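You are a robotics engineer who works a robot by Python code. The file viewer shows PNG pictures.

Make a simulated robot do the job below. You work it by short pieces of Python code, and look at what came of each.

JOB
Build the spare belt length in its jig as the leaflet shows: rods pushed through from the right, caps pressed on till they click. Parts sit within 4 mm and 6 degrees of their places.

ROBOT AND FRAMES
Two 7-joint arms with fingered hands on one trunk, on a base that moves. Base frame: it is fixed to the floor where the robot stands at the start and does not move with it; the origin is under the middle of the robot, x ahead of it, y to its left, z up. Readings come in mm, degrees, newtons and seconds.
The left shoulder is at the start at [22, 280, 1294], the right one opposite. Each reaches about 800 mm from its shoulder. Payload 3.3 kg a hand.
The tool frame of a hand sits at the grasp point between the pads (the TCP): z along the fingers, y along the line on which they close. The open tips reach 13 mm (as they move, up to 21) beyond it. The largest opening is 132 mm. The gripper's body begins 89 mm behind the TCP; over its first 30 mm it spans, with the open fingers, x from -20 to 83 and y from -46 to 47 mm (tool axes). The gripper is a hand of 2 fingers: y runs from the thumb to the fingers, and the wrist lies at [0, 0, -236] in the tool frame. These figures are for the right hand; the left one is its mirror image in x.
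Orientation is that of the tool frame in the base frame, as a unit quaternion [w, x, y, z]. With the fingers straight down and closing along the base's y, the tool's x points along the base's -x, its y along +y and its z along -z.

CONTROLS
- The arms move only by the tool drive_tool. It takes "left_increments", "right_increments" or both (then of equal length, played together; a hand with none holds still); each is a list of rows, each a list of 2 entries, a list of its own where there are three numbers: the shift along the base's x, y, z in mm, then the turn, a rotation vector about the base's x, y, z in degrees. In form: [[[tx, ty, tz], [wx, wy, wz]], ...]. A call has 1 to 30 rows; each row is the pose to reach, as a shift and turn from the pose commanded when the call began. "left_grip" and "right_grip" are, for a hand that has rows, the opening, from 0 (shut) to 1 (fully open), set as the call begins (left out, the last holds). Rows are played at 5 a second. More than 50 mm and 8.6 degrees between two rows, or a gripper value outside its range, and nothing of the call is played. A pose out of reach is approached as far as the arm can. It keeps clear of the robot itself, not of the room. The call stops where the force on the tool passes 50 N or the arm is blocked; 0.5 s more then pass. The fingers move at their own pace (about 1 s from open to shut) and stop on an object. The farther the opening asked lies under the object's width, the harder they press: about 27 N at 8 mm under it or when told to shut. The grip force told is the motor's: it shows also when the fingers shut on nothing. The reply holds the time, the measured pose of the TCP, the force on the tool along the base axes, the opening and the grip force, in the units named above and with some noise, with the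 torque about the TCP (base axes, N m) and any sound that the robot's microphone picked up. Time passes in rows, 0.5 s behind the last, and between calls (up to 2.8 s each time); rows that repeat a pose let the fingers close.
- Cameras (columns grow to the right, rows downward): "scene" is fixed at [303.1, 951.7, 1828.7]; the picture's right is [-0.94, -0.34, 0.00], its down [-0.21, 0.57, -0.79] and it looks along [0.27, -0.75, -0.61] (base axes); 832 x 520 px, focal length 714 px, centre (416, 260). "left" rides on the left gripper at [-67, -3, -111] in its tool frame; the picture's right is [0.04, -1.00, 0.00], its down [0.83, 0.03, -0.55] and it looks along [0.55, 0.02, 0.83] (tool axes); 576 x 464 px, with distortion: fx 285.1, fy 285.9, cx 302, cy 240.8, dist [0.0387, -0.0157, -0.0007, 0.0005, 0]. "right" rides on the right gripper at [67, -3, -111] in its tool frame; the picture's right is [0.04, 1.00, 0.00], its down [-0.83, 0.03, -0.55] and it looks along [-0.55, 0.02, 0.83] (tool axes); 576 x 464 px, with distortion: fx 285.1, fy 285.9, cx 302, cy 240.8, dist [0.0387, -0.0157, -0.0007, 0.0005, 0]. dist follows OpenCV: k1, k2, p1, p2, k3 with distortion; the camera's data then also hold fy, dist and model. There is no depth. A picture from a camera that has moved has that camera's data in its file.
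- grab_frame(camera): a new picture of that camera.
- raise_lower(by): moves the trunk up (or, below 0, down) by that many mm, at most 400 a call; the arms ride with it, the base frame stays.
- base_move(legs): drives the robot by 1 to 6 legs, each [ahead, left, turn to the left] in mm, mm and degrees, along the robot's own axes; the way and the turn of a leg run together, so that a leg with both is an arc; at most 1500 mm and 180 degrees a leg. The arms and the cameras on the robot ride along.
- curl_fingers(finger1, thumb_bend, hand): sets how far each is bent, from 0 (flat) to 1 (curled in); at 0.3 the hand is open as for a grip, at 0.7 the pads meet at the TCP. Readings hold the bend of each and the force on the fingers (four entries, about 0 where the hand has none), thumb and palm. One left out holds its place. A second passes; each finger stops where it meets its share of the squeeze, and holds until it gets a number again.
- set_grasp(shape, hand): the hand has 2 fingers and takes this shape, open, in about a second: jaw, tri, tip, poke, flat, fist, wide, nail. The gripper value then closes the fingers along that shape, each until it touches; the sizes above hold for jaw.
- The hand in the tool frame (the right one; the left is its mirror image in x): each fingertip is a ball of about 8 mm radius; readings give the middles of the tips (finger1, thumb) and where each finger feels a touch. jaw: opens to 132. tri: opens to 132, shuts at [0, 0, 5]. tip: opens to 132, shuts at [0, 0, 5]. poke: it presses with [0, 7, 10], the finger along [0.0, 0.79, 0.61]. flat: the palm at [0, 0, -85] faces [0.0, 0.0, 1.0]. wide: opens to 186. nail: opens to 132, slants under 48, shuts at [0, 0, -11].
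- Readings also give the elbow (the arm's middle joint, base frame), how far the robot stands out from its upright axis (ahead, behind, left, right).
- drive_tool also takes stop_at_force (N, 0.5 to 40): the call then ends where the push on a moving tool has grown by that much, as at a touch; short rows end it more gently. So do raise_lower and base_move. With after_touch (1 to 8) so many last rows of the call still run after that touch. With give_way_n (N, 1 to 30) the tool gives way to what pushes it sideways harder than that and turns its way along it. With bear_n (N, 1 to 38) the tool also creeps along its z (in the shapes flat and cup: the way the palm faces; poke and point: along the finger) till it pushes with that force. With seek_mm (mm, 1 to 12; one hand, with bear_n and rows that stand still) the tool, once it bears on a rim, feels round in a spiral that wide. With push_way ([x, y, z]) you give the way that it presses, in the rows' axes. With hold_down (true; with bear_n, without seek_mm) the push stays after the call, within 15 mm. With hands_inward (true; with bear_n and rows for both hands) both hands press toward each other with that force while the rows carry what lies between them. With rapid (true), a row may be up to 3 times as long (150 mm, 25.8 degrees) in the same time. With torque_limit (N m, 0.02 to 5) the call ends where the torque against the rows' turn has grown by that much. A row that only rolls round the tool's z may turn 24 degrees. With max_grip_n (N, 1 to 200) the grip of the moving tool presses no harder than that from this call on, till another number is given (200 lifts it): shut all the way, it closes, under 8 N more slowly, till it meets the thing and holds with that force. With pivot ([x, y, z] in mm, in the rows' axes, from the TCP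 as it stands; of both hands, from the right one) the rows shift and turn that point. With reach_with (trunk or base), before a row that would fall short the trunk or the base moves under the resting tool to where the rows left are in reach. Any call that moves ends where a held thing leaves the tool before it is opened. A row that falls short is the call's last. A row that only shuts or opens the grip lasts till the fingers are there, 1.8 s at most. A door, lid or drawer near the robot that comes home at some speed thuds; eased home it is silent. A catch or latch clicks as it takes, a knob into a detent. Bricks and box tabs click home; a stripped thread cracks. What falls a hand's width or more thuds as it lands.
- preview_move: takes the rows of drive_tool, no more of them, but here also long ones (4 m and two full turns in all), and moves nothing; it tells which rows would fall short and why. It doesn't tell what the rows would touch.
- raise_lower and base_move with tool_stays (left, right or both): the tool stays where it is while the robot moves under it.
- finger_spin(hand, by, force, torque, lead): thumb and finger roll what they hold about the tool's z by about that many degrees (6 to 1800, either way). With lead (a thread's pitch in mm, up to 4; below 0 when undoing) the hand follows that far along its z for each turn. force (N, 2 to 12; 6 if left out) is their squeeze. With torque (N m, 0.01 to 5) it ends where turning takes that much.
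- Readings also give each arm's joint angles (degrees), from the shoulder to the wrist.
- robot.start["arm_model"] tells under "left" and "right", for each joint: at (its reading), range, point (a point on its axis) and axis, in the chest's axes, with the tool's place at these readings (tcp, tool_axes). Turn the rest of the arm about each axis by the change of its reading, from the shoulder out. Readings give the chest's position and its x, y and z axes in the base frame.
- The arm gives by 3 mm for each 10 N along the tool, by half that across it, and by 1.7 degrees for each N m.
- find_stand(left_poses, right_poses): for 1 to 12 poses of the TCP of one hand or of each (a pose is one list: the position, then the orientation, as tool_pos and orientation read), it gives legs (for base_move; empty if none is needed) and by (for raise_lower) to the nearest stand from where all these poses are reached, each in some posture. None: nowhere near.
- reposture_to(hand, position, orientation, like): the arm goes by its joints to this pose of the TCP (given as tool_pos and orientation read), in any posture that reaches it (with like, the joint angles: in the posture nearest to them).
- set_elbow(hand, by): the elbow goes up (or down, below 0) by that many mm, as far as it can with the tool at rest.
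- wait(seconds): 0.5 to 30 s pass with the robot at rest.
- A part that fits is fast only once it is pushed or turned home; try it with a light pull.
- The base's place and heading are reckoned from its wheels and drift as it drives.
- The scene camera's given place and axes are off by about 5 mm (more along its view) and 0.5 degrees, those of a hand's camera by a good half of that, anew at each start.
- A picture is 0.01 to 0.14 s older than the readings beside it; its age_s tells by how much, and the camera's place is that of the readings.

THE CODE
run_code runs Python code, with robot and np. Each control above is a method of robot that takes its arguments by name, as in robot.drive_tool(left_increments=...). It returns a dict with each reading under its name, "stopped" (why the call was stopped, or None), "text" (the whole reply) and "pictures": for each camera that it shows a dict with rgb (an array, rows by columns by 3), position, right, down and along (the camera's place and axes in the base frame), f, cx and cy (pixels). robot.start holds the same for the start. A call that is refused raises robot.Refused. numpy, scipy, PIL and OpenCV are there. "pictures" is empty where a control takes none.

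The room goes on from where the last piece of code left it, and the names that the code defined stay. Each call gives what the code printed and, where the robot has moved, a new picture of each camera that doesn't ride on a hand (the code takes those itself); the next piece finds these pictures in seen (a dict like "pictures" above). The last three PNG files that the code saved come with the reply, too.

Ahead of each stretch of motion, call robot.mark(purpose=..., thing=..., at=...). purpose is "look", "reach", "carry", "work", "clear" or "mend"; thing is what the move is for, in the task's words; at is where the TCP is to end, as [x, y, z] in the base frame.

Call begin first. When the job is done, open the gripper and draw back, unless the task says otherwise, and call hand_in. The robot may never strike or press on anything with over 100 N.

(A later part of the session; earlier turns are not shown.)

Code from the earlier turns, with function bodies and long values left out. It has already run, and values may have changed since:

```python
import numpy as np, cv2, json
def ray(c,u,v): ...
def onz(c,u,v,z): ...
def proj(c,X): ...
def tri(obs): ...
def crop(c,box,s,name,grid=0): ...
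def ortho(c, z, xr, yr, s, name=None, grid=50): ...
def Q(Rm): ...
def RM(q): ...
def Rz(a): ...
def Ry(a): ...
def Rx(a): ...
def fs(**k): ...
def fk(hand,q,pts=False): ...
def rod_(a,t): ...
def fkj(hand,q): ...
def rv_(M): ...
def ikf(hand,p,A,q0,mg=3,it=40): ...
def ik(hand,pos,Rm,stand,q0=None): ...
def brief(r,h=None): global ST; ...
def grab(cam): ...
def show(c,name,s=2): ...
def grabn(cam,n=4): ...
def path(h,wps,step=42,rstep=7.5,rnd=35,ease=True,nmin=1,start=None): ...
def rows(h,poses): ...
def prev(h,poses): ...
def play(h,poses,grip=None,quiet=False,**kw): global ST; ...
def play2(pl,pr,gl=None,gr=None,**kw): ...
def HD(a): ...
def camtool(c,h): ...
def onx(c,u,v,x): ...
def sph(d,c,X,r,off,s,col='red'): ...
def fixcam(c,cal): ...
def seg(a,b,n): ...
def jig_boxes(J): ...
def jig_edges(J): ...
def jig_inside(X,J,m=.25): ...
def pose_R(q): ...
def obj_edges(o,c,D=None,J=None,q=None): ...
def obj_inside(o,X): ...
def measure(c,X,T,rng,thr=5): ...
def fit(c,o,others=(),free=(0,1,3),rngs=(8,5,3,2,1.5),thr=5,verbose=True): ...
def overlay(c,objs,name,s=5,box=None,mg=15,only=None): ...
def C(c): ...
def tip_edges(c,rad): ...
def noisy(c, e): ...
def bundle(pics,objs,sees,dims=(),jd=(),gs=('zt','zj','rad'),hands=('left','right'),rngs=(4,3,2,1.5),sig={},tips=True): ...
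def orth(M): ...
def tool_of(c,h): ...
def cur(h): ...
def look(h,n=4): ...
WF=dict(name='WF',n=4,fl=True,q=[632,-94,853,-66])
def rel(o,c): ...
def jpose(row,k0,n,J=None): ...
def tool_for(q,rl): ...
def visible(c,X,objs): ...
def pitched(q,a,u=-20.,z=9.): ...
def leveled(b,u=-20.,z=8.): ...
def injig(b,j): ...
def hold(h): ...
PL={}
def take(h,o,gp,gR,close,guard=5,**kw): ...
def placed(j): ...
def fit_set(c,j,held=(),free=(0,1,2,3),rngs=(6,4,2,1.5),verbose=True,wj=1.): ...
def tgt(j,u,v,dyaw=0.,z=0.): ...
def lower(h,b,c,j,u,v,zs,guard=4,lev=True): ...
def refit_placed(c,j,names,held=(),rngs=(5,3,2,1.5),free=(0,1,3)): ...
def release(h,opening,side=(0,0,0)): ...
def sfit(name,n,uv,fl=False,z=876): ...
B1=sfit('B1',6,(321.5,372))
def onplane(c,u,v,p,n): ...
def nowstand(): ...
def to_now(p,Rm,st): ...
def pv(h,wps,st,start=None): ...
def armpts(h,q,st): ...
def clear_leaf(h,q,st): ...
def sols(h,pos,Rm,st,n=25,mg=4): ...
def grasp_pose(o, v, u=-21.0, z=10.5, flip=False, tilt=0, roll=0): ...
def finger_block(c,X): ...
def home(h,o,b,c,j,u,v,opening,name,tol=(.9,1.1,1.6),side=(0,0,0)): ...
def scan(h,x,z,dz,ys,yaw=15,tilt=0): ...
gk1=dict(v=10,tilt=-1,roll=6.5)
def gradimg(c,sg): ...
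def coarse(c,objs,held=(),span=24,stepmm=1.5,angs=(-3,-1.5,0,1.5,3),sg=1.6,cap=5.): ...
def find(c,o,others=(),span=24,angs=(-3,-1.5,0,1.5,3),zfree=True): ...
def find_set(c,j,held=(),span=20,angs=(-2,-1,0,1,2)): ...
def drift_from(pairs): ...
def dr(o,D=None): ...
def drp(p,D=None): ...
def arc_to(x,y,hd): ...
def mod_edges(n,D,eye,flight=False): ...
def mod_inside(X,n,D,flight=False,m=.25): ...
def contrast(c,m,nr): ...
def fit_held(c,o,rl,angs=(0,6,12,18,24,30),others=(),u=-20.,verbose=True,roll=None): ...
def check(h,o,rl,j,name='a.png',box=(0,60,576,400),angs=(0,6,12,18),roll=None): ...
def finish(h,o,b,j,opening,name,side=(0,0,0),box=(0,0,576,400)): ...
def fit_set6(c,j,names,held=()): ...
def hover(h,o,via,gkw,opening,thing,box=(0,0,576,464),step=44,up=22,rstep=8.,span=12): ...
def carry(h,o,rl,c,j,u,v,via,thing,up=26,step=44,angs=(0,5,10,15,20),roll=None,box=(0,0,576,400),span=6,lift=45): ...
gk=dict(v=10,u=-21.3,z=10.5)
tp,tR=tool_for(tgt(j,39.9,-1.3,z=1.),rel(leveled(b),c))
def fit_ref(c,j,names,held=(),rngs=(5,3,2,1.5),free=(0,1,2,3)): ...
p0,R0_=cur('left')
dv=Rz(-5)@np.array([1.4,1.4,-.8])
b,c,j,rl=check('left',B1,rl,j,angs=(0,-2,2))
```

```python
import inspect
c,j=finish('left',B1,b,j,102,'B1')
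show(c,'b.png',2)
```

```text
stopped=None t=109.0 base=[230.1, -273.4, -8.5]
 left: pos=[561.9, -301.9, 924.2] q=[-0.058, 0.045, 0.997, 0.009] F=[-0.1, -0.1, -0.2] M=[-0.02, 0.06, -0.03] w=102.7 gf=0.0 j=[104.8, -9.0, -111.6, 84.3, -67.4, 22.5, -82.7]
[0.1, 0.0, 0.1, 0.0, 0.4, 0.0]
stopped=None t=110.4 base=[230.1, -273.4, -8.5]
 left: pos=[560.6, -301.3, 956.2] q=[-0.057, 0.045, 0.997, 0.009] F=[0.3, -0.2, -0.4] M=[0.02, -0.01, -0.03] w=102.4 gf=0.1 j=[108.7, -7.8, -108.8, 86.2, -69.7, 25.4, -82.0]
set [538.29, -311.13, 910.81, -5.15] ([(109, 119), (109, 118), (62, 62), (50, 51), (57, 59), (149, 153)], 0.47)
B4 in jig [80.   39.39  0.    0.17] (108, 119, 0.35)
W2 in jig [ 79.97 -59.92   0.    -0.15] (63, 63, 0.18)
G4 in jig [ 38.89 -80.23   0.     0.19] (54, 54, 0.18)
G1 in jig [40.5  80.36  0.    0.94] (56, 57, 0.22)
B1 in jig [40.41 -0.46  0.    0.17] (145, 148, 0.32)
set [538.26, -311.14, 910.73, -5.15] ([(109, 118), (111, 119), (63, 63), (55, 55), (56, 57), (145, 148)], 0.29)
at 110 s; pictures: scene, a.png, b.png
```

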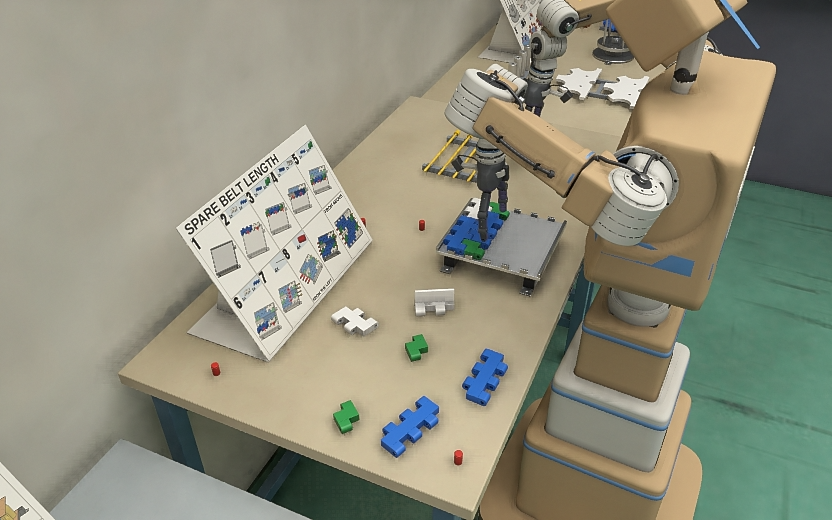

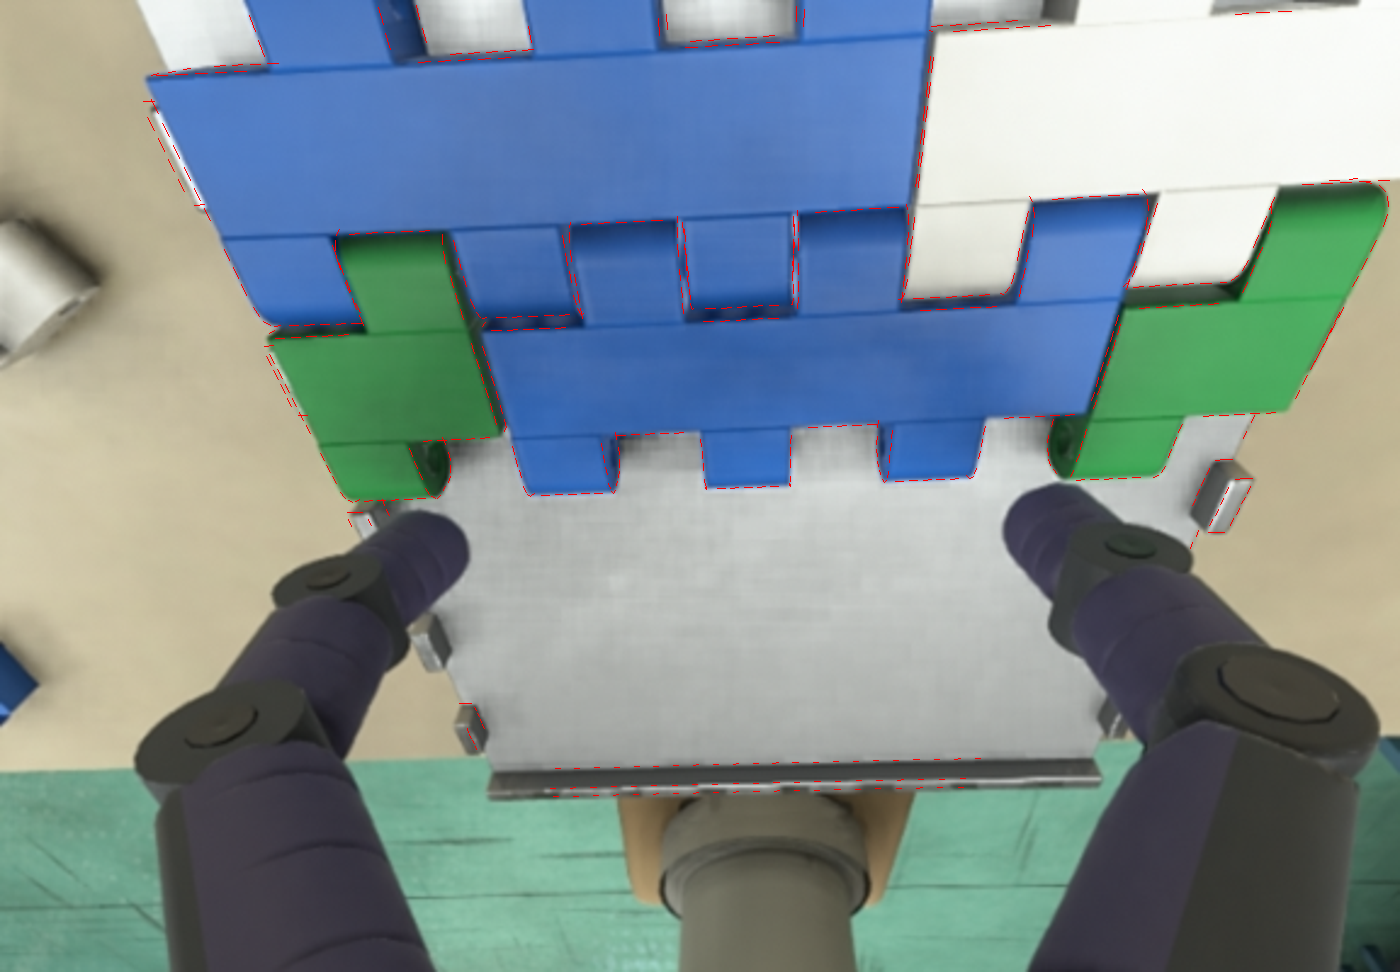

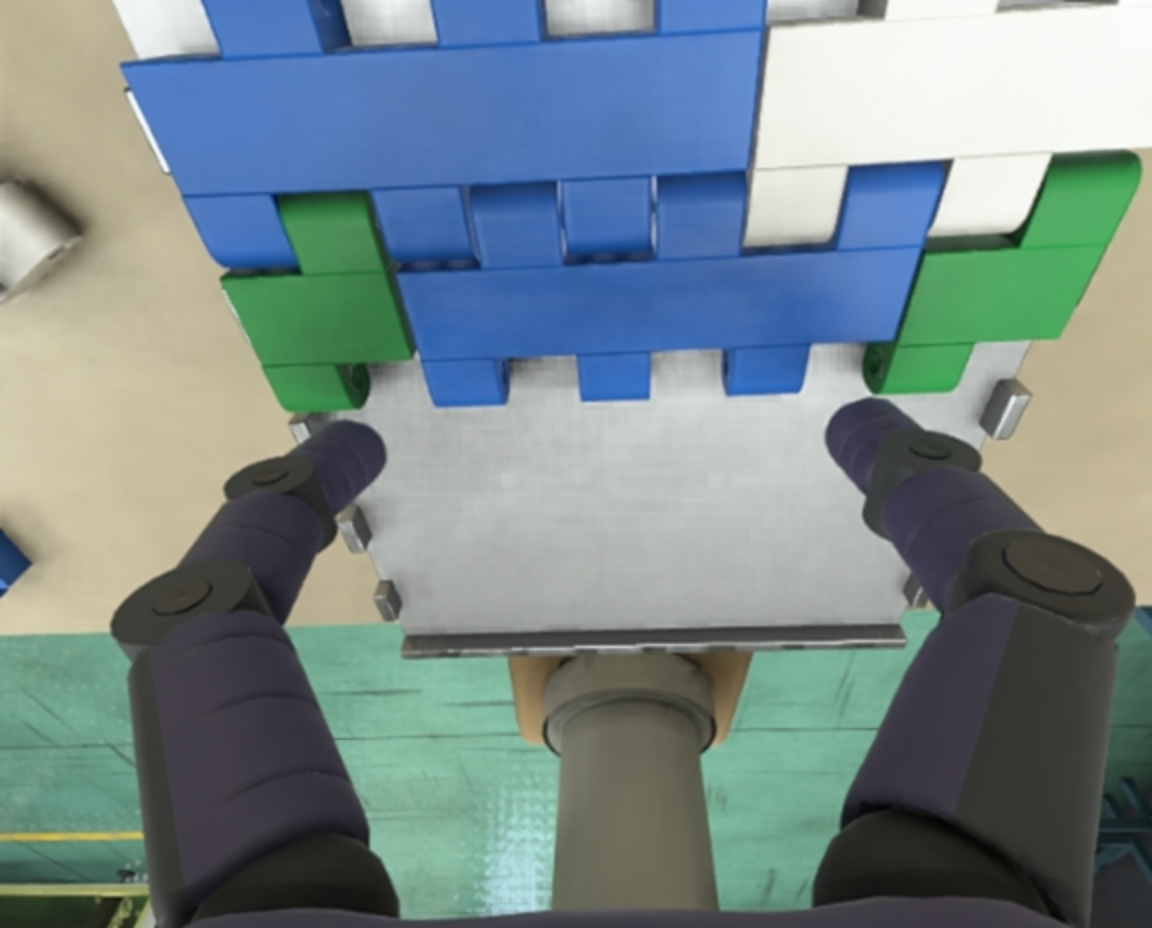

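```python
print(gk,gk1)
o=dr(WF);print(o)
gkw=dict(v=10,u=-21.,z=10.5,tilt=0)
gp,gR=grasp_pose(o,**gkw);print(gp)
w,c=hover('left',o,[((590,-190,975),.5)],gkw,70,'white flight module',up=24,span=16)
show(c,'b.png',2)
```

```text
{'v': 10, 'u': -21.3, 'z': 10.5} {'v': 10, 'tilt': -1, 'roll': 6.5}
{'name': 'WF', 'n': 4, 'fl': True, 'q': array([624.83, -95.22, 860.  , -66.7 ]), 'fit': (147, 166, 0.2)}
[626.08 -71.82 875.5 ]
11 every row is in reach
stopped=None t=113.6 base=[230.1, -273.4, -8.5]
 left: pos=[630.5, -71.6, 896.2] q=[-0.004, 0.549, 0.836, 0.002] F=[-1.3, 0.6, 0.7] M=[-0.01, 0.01, 0.03] w=68.9 gf=0.0 j=[111.8, 29.6, -130.6, 110.4, -56.5, 7.2, -161.5]
WF [623.88, -95.29, 859.2, -66.45] edges/vis/med (128, 147, 0.25)
to go [ -4.32   1.6  -22.26]
at 114 s; pictures: scene, a.png, b.png
```

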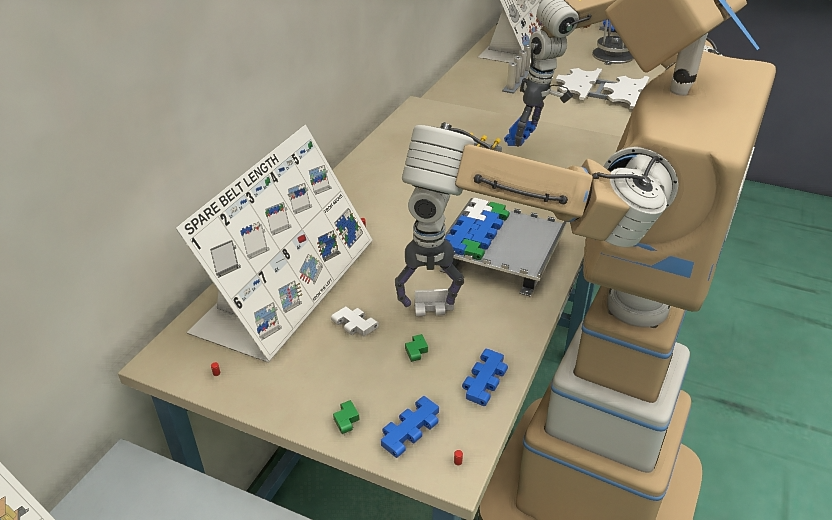

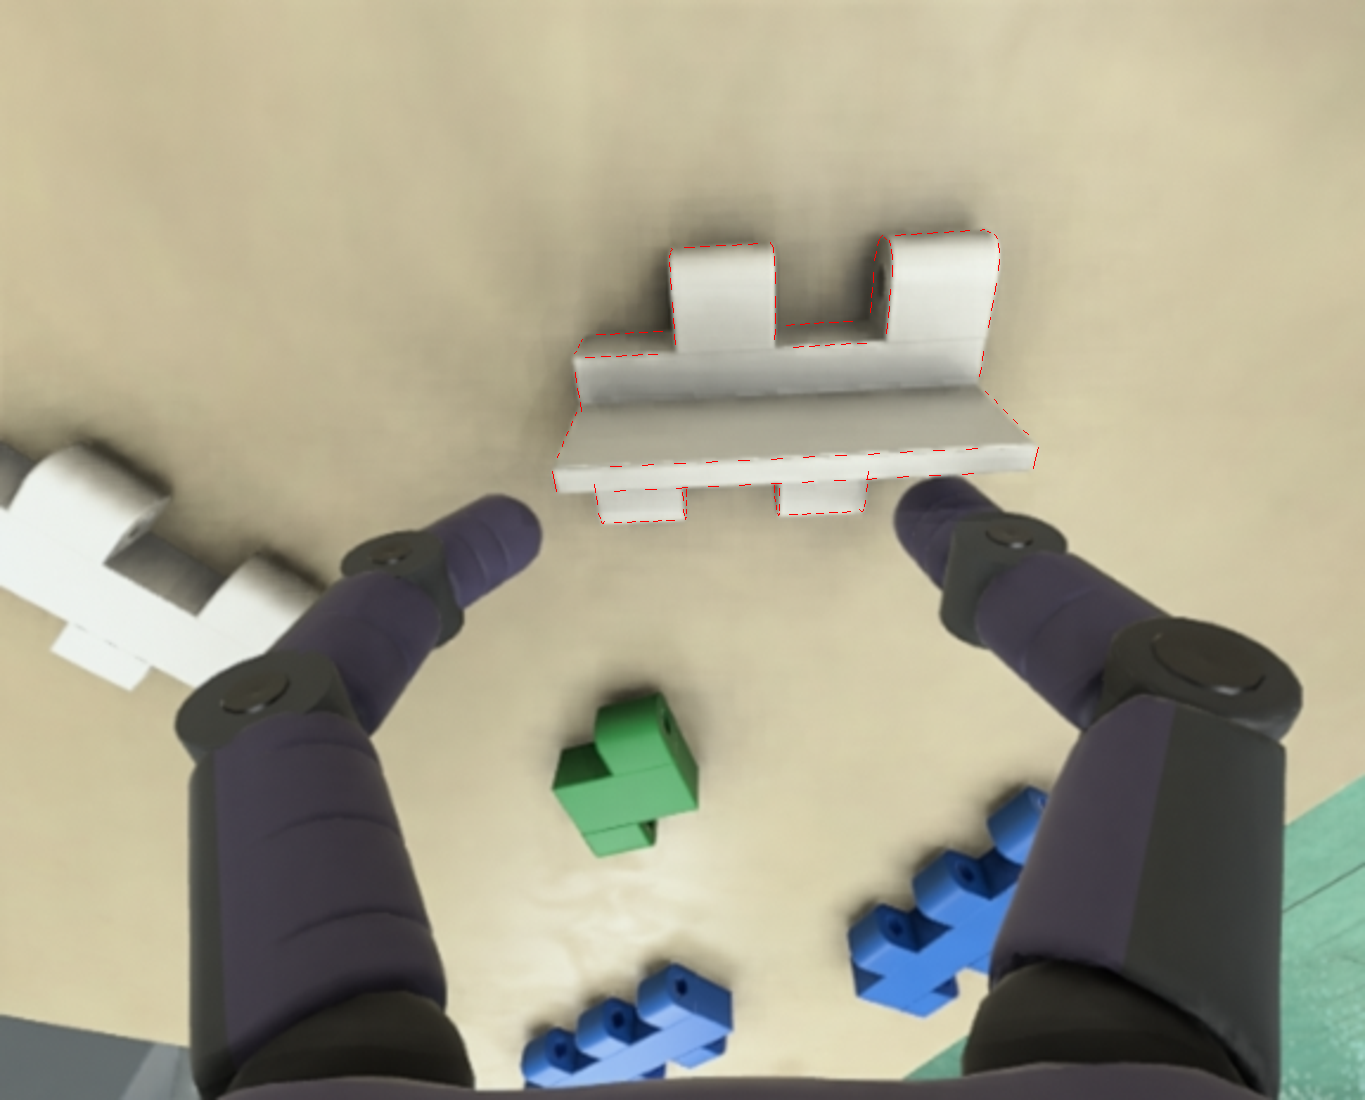

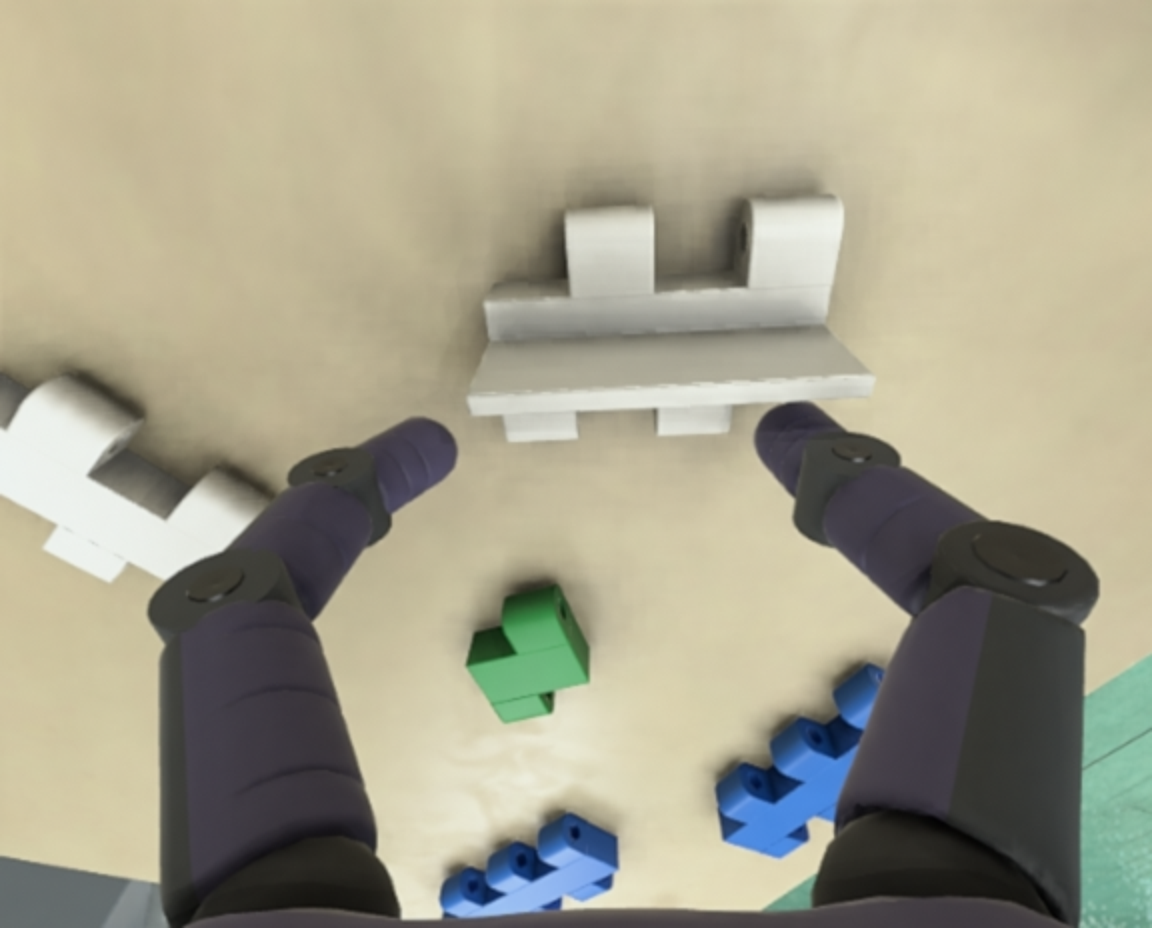

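```python
WFn=w
gp,gR=grasp_pose(w,**gkw)
res=take('left',w,gp,gR,46)
b,c,rl=res
overlay(C(c),[b],'a.png',box=(0,0,576,464))
```

```text
stopped=None t=115.1 base=[230.1, -273.4, -8.5]
 left: pos=[624.0, -72.0, 874.4] q=[0.0, 0.545, 0.838, -0.002] F=[1.0, -0.9, -0.4] M=[-0.02, 0.03, -0.01] w=68.9 gf=0.1 j=[108.4, 29.9, -131.3, 110.4, -54.5, 3.6, -161.4]
stopped=None t=116.4 base=[230.1, -273.4, -8.5]
 left: pos=[623.9, -72.0, 874.3] q=[0.0, 0.545, 0.838, -0.002] F=[0.2, -0.1, 0.5] M=[0.02, 0.03, 0.0] w=50.8 gf=19.6 j=[108.4, 29.9, -131.3, 110.4, -54.5, 3.6, -161.4]
[26.9, 0.0, 0.0, 0.0, 25.2, 0.0] [[0.0, 33.1, 4.7], [-0.5, -34.2, 3.8]]
WF [623.1, -96.21, 860.45, -66.54] edges/vis/med (87, 137, 0.42)
in hand [-20.29 -10.33  14.83]
at 116 s; pictures: scene, a.png
```

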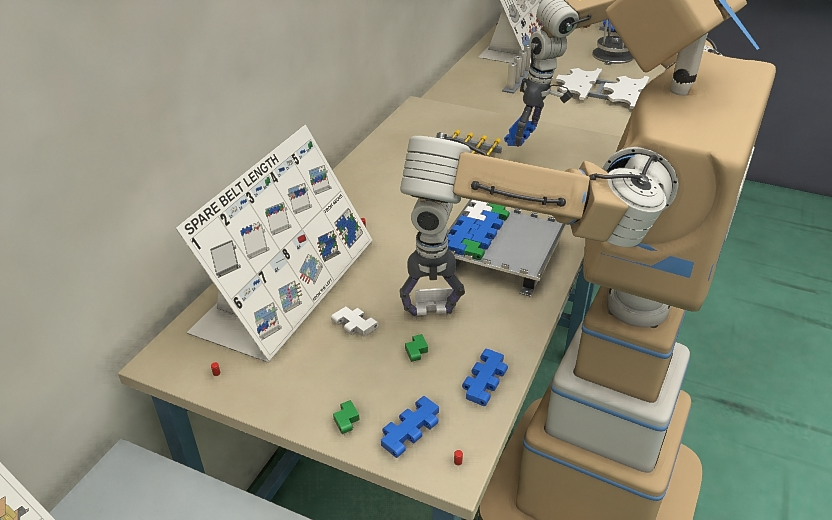

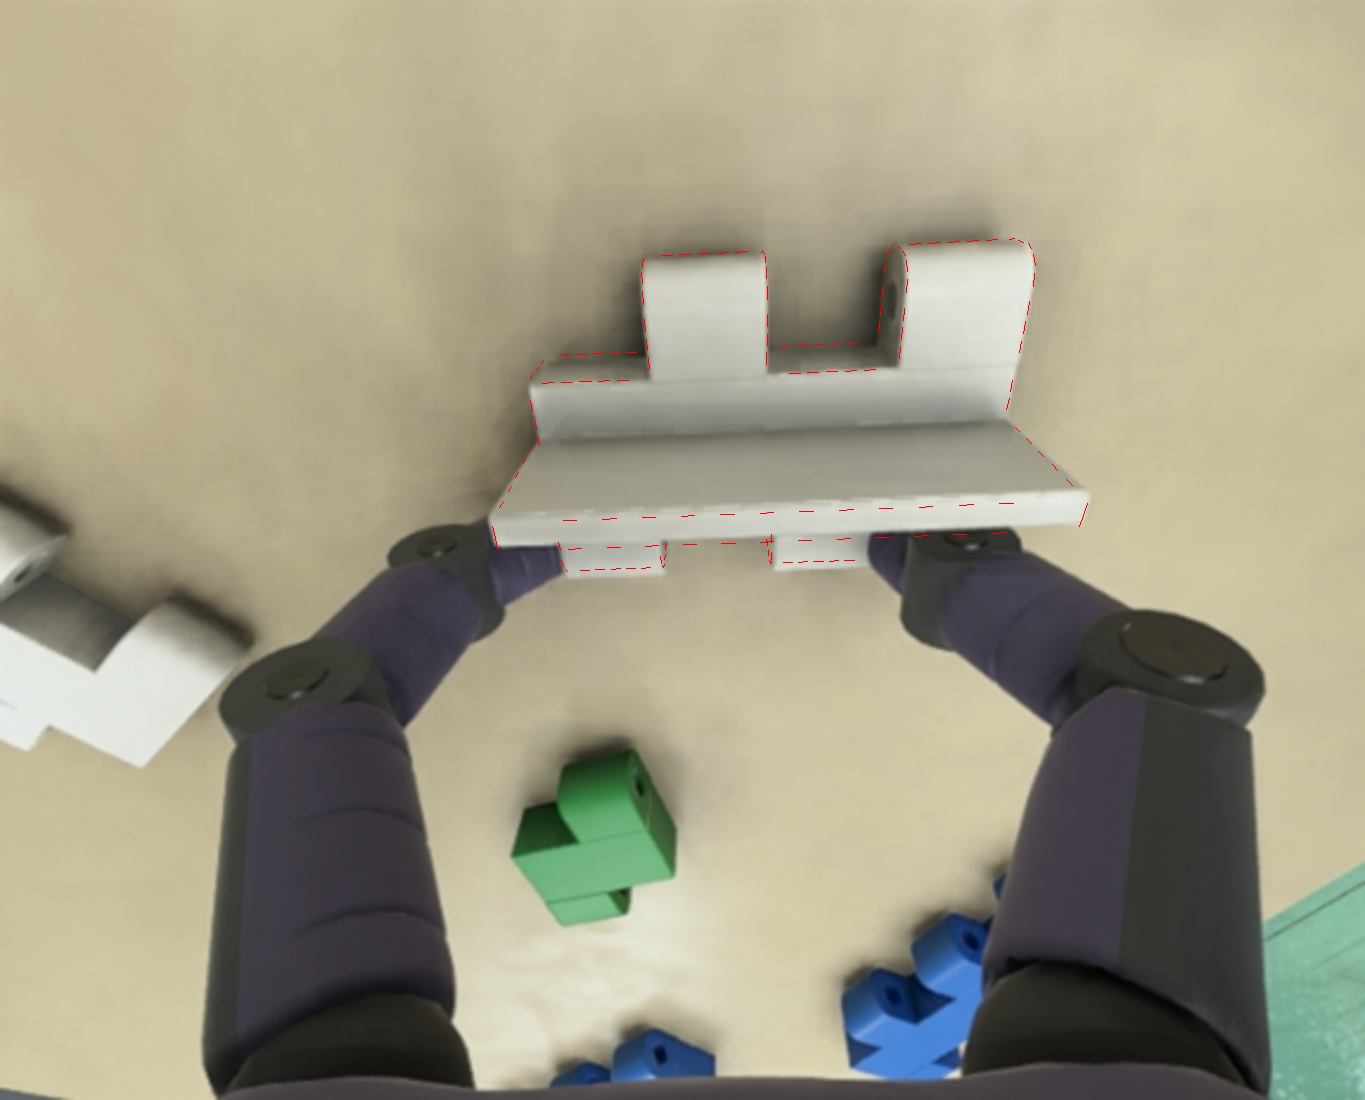

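```python
b=fit_held(c,WFn,rl,angs=(0,3,6));rl=rel(b,c)
res=carry('left',WFn,rl,c,j,0,59.8,[((600,-115,966),.3)],'white flight module',up=28,lift=40)
b,c,j,rl=res
show(c,'b.png',2)
```

```text
held [622.45, -95.49, 861.1, -65.92, -0.65, 2.95] (128, 141, 0.27)
12 every row is in reach
stopped=None t=119.8 base=[230.1, -273.4, -8.5]
 left: pos=[524.3, -238.1, 951.6] q=[0.0, 0.048, 0.999, 0.005] F=[0.3, -0.1, -0.7] M=[0.0, 0.02, -0.05] w=51.2 gf=17.6 j=[112.6, 2.6, -108.5, 116.6, -65.4, 11.7, -64.0]
[23.1, 0.0, 0.0, 0.0, 19.1, 0.0]
held [541.91, -250.66, 935.23, -5.58, 0.14, 6.49] (121, 147, 0.25)
set [537.97, -312.19, 909.45, -4.9] ([(78, 83), (37, 41), (4, 4), (0, 0), (42, 42), (97, 101)], 0.43)
in jig [-0.3  61.62 27.98 -0.69  0.14  0.  ] pitch 6.5
at 120 s; pictures: scene, a.png, b.png
```

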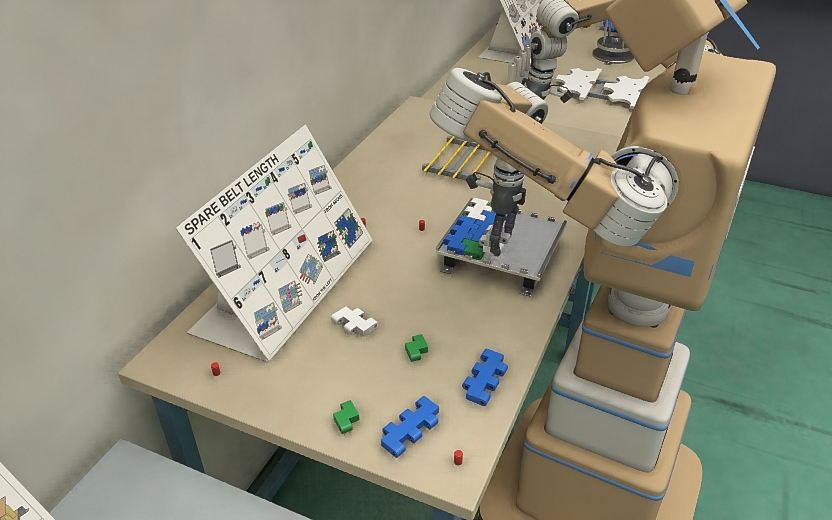

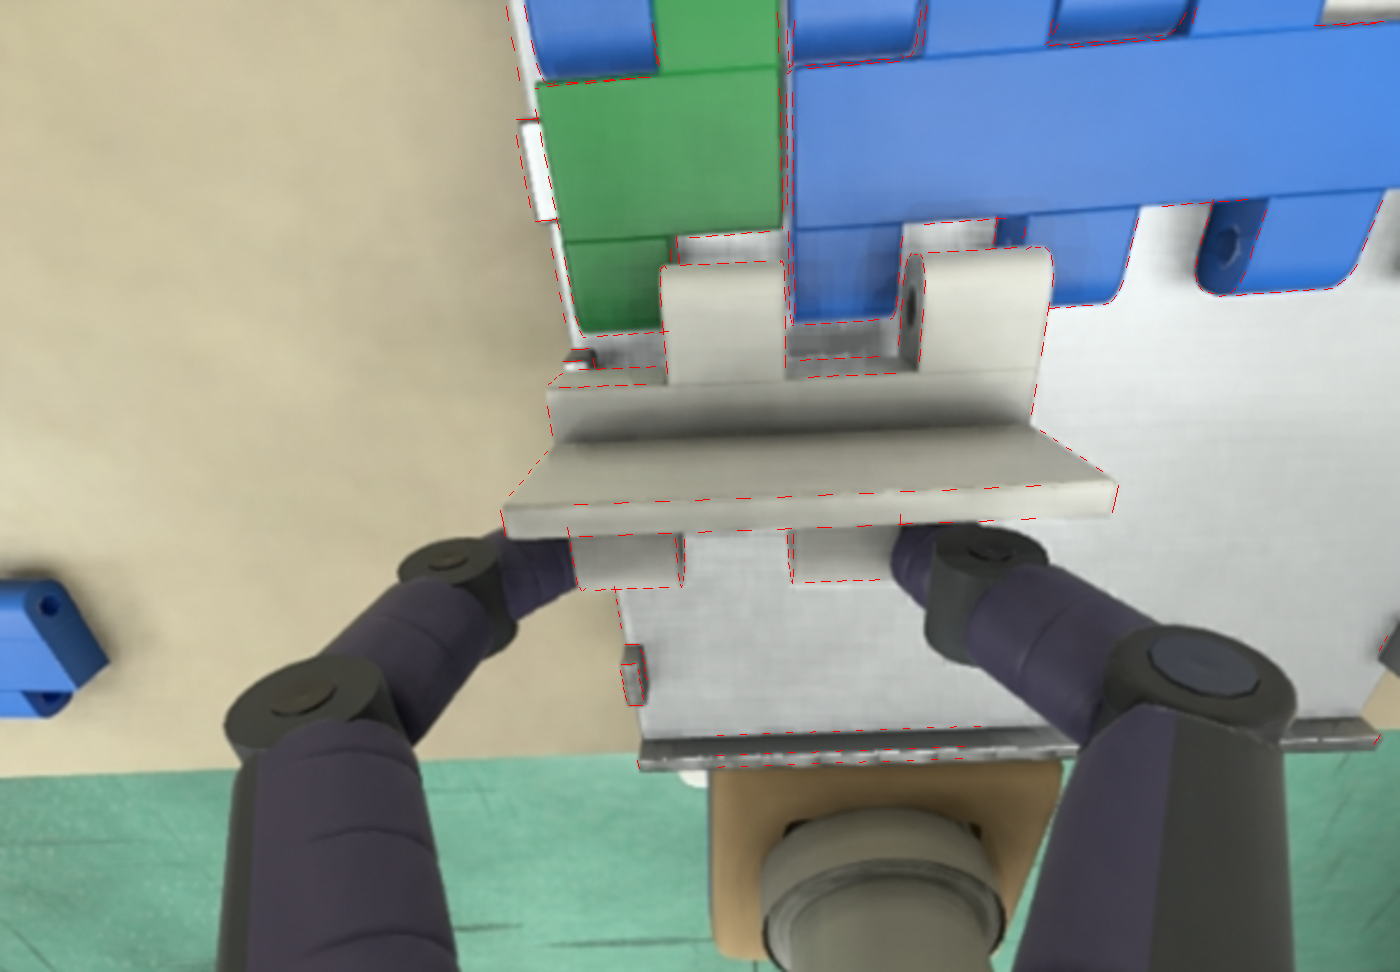

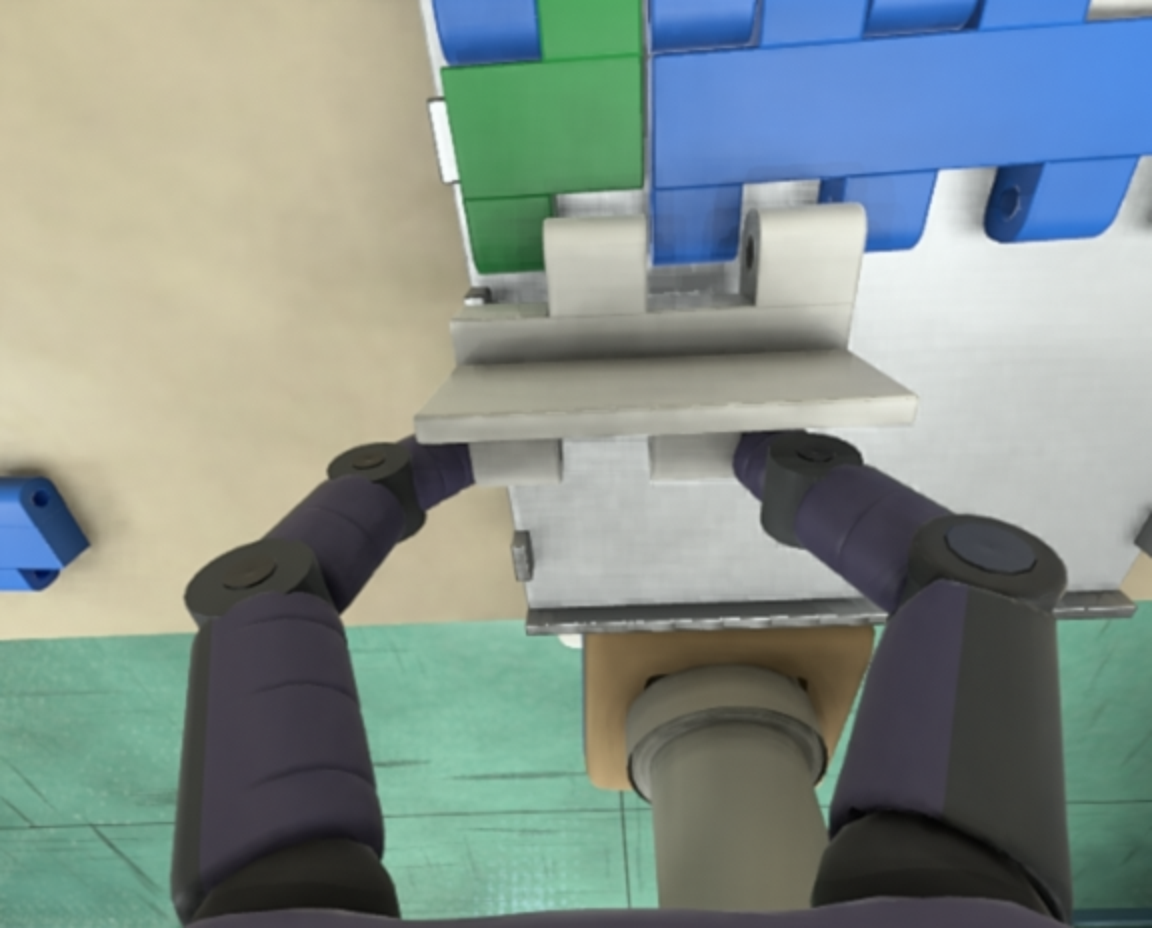

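```python
r=lower('left',b,c,j,-0.1,59.7,[25,22.5,21.3,21.3])
b,c,j,rl=check('left',WFn,rl,j,angs=(0,3))
```

```text
step [ -0.11  -2.12 -28.01]
stopped=None t=120.8 base=[230.1, -273.4, -8.5]
 left: pos=[523.9, -240.0, 943.8] q=[0.0, 0.044, 0.999, 0.005] F=[-0.5, -1.6, -0.2] M=[0.0, 0.03, 0.03] w=51.2 gf=17.9 j=[112.4, 1.8, -109.9, 115.9, -64.1, 11.3, -63.6]
held [541.83, -252.49, 928.88, -5.12, 0.18, 6.82] (120, 147, 0.25)
set [537.75, -312.46, 909.52, -4.88] ([(81, 86), (36, 40), (3, 3), (0, 0), (42, 43), (95, 100)], 0.43)
in jig [ 0.05 60.08 21.68 -0.24  0.18  0.  ] pitch 6.8
at 121 s; pictures: scene, a.png
```

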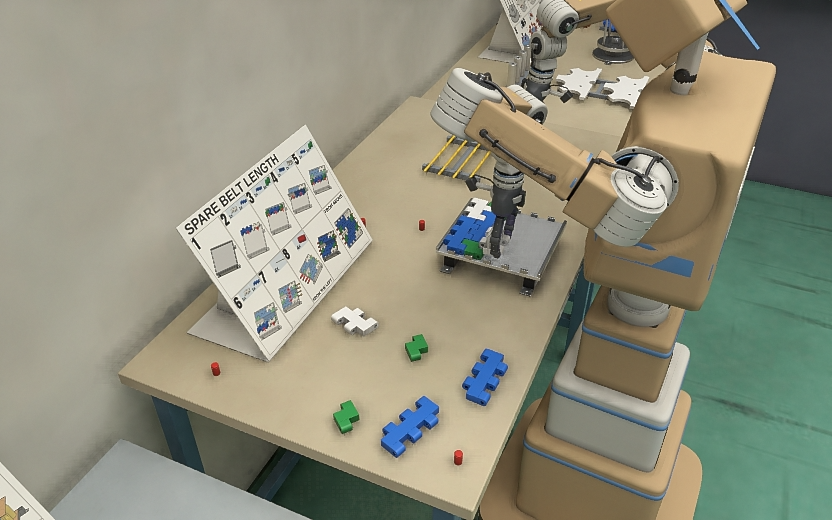

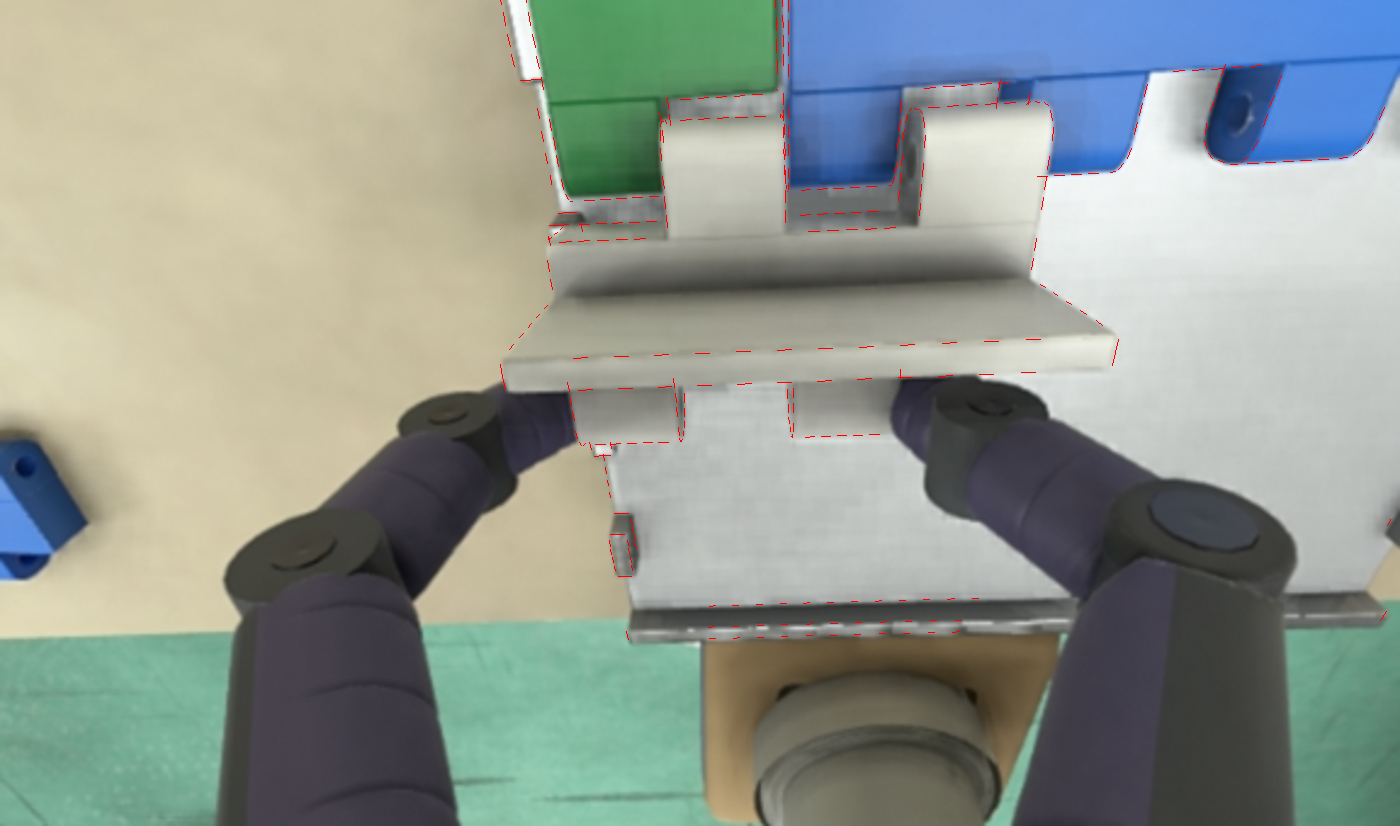

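```python
r=lower('left',b,c,j,0.0,59.7,[18,14,10,6,3,1,-0.3])
b,c,j,rl=check('left',WFn,rl,j,angs=(0,-3,-6))
```

```text
step [ -0.12  -0.41 -21.72]
stopped=stopped in row 7 (left hand): the force on the tool changed by as much as was asked; the commanded pose now lies on the row's line, as far along as the tool got t=123.0 base=[230.1, -273.4, -8.5]
 left: pos=[523.9, -239.2, 922.5] q=[0.002, 0.039, 0.999, 0.002] F=[0.9, 0.4, 0.5] M=[0.06, -0.02, -0.02] w=51.3 gf=17.6 j=[109.4, 1.1, -111.9, 115.3, -63.3, 7.7, -63.5]
held [542.26, -251.83, 909.34, -4.32, -0.66, 2.71] (121, 141, 0.22)
set [538.25, -311.96, 907.57, -5.05] ([(73, 88), (30, 36), (0, 0), (0, 0), (41, 45), (93, 95)], 0.41)
in jig [-0.89 60.26  2.71  0.72 -0.66  0.  ] pitch 2.7
at 123 s; pictures: scene, a.png
```

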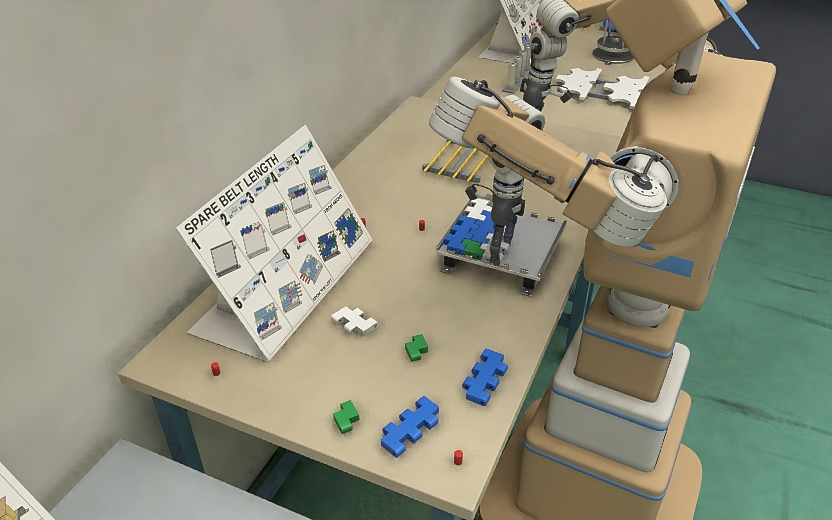

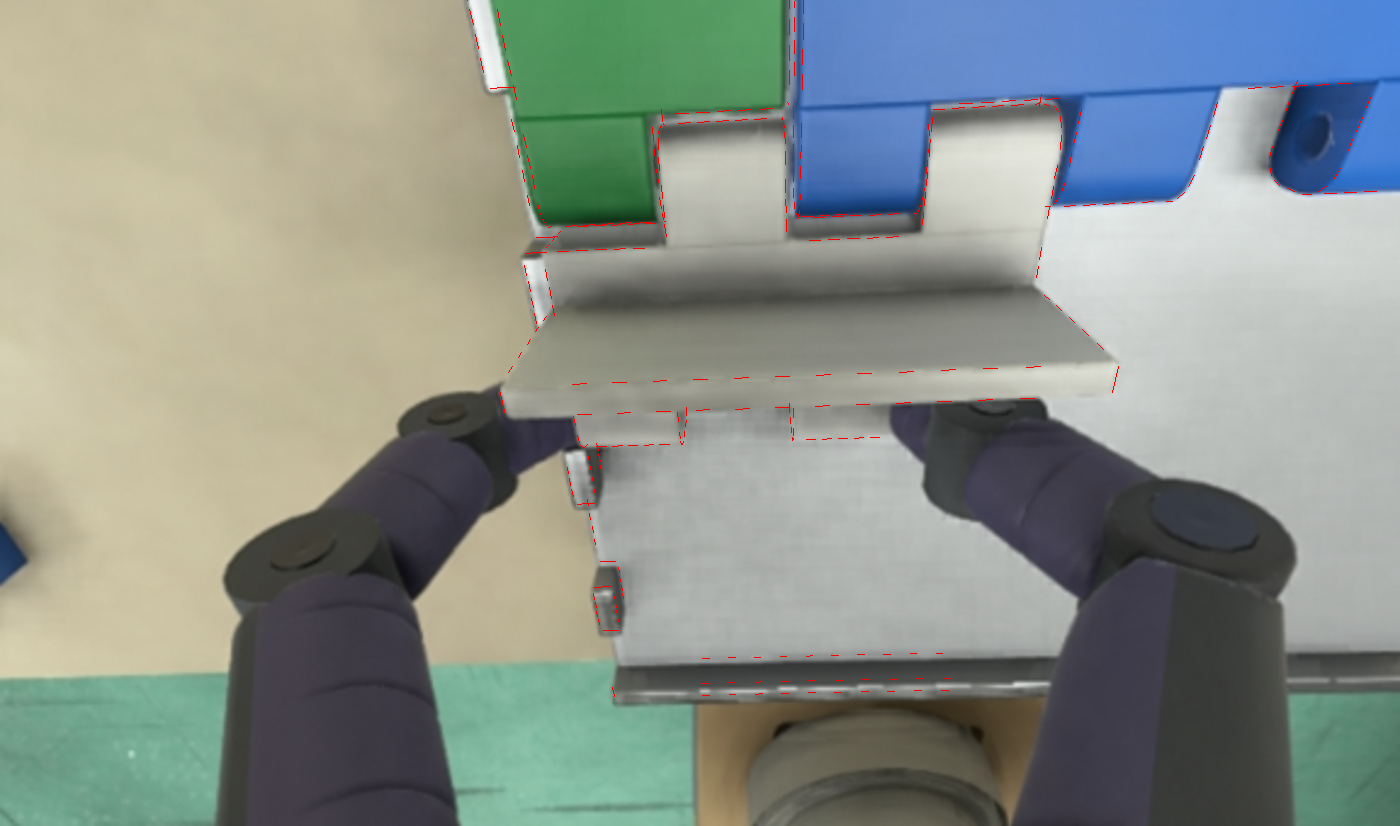

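```python
c,j=finish('left',WFn,b,j,63,'WF')
show(c,'b.png',2)
```

```text
stopped=None t=124.1 base=[230.1, -273.4, -8.5]
 left: pos=[523.9, -239.3, 922.3] q=[0.002, 0.04, 0.999, 0.001] F=[0.1, -0.2, 0.0] M=[0.0, -0.02, 0.04] w=61.9 gf=0.0 j=[109.4, 1.2, -111.9, 115.3, -63.2, 7.6, -63.5]
[0.0, 0.0, 0.0, 0.0, 0.4, 0.1]
stopped=None t=125.6 base=[230.1, -273.4, -8.5]
 left: pos=[525.1, -241.4, 953.8] q=[0.002, 0.04, 0.999, 0.001] F=[0.0, 0.3, -0.5] M=[-0.04, 0.01, -0.02] w=62.5 gf=0.1 j=[113.3, 2.4, -108.6, 116.3, -64.8, 12.2, -62.9]
set [537.65, -310.81, 907.74, -5.06] ([(112, 118), (35, 45), (8, 8), (7, 7), (46, 49), (106, 114), (100, 137)], 0.53)
B4 in jig [79.55 40.03  0.   -0.03] (42, 46, 0.24)
W2 in jig [ 81.46 -58.3    0.     3.4 ] (9, 9, 0.12)
too few edges
G4 in jig [ 38.89 -80.23   0.     0.19] None
Traceback (most recent call last):
  File "code107", line 1, in <module>
    c,j=finish('left',WFn,b,j,63,'WF')
        ~~~~~~^^^^^^^^^^^^^^^^^^^^^^^^
  File "code84", line 19, in finish
    c=look(h);PL[name]=dict(name=name,n=o['n'],fl=o.get('fl',False),uv=d[[0,1,3]]);j=fit_set(C(c),j);refit_placed(C(c),j,list(PL));j=fit_set(C(c),j,rngs=(2,1.5));overlay(C(c),[j]+placed(j),'a.png',box=box);return c,j
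                                                                                                     ~~~~~~~~~~~~^^^^^^^^^^^^^^^^^
  File "code44", line 9, in refit_placed
    if o['fit'][0]>25 and o['fit'][0]>.6*o['fit'][1]:PL[o['name']]['uv']=d[[0,1,3]]
       ~^^^^^^^
KeyError: 'fit'
at 126 s; pictures: scene
```

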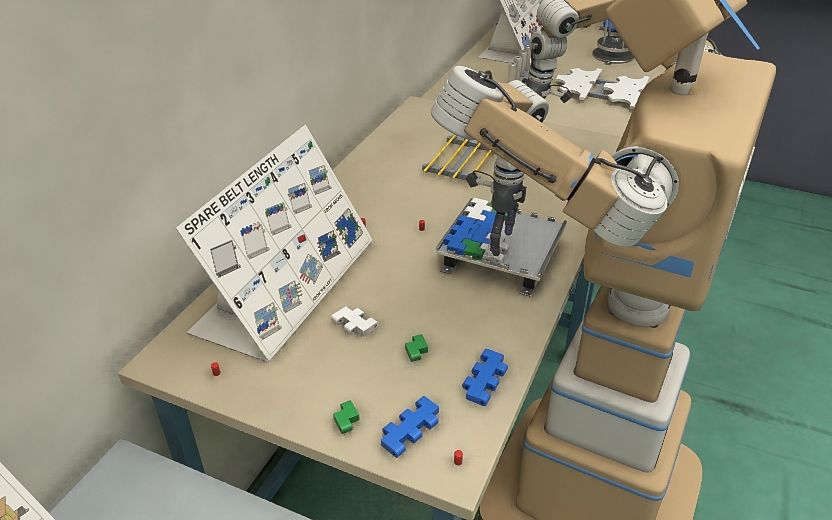

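```python
def refit_placed(c,j,names,held=(),rngs=(5,3,2,1.5),free=(0,1,3),minn=25):
    os_=placed(j)
    for o in os_:
        if o['name'] in names:
            o['fit']=(0,1,9)
            try:fit(c,o,[x for x in os_ if x is not o]+[j]+list(held),free=free,rngs=rngs,verbose=False)
            except Exception as e: continue
            d=injig(o,j);ok=o['fit'][0]>max(minn,8*o['n']) and o['fit'][0]>.6*o['fit'][1]
            print(o['name'],'in jig',d,o.get('fit'),'' if ok else '(not used)')
            if ok:PL[o['name']]['uv']=d[[0,1,3]]
PL['B4']['uv']=np.array([80.0,39.5,0.15])
c=look('left');j=fit_set(C(c),j);refit_placed(C(c),j,['WF','B1','G1']);j=fit_set(C(c),j,rngs=(2,1.5));overlay(C(c),[j]+placed(j),'a.png',box=(0,0,576,400))
print(PL)
```

```text
set [537.66, -310.8, 907.76, -5.06] ([(113, 118), (37, 45), (8, 8), (7, 7), (46, 49), (105, 114), (100, 137)], 0.54)
G1 in jig [40.51 80.95  0.    0.44] (53, 54, 0.36) 
B1 in jig [40.4  -0.31  0.    0.03] (108, 115, 0.31) 
WF in jig [-0.75 59.31  0.    0.7 ] (124, 138, 0.33) 
set [537.69, -310.8, 907.98, -5.01] ([(118, 123), (36, 44), (8, 8), (7, 7), (53, 54), (106, 114), (124, 138)], 0.43)
{'B4': {'name': 'B4', 'n': 6, 'uv': array([80.  , 39.5 ,  0.15])}, 'W2': {'name': 'W2', 'n': 4, 'uv': array([ 79.97, -59.92,  -0.15])}, 'G4': {'name': 'G4', 'n': 2, 'uv': array([ 38.89, -80.23,   0.19])}, 'G1': {'name': 'G1', 'n': 2, 'fl': False, 'uv': array([40.51, 80.95,  0.44])}, 'B1': {'name': 'B1', 'n': 6, 'fl': False, 'uv': array([40.4 , -0.31,  0.03])}, 'WF': {'name': 'WF', 'n': 4, 'fl': True, 'uv': array([-0.75, 59.31,  0.7 ])}}
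at 126 s; pictures: a.png
```

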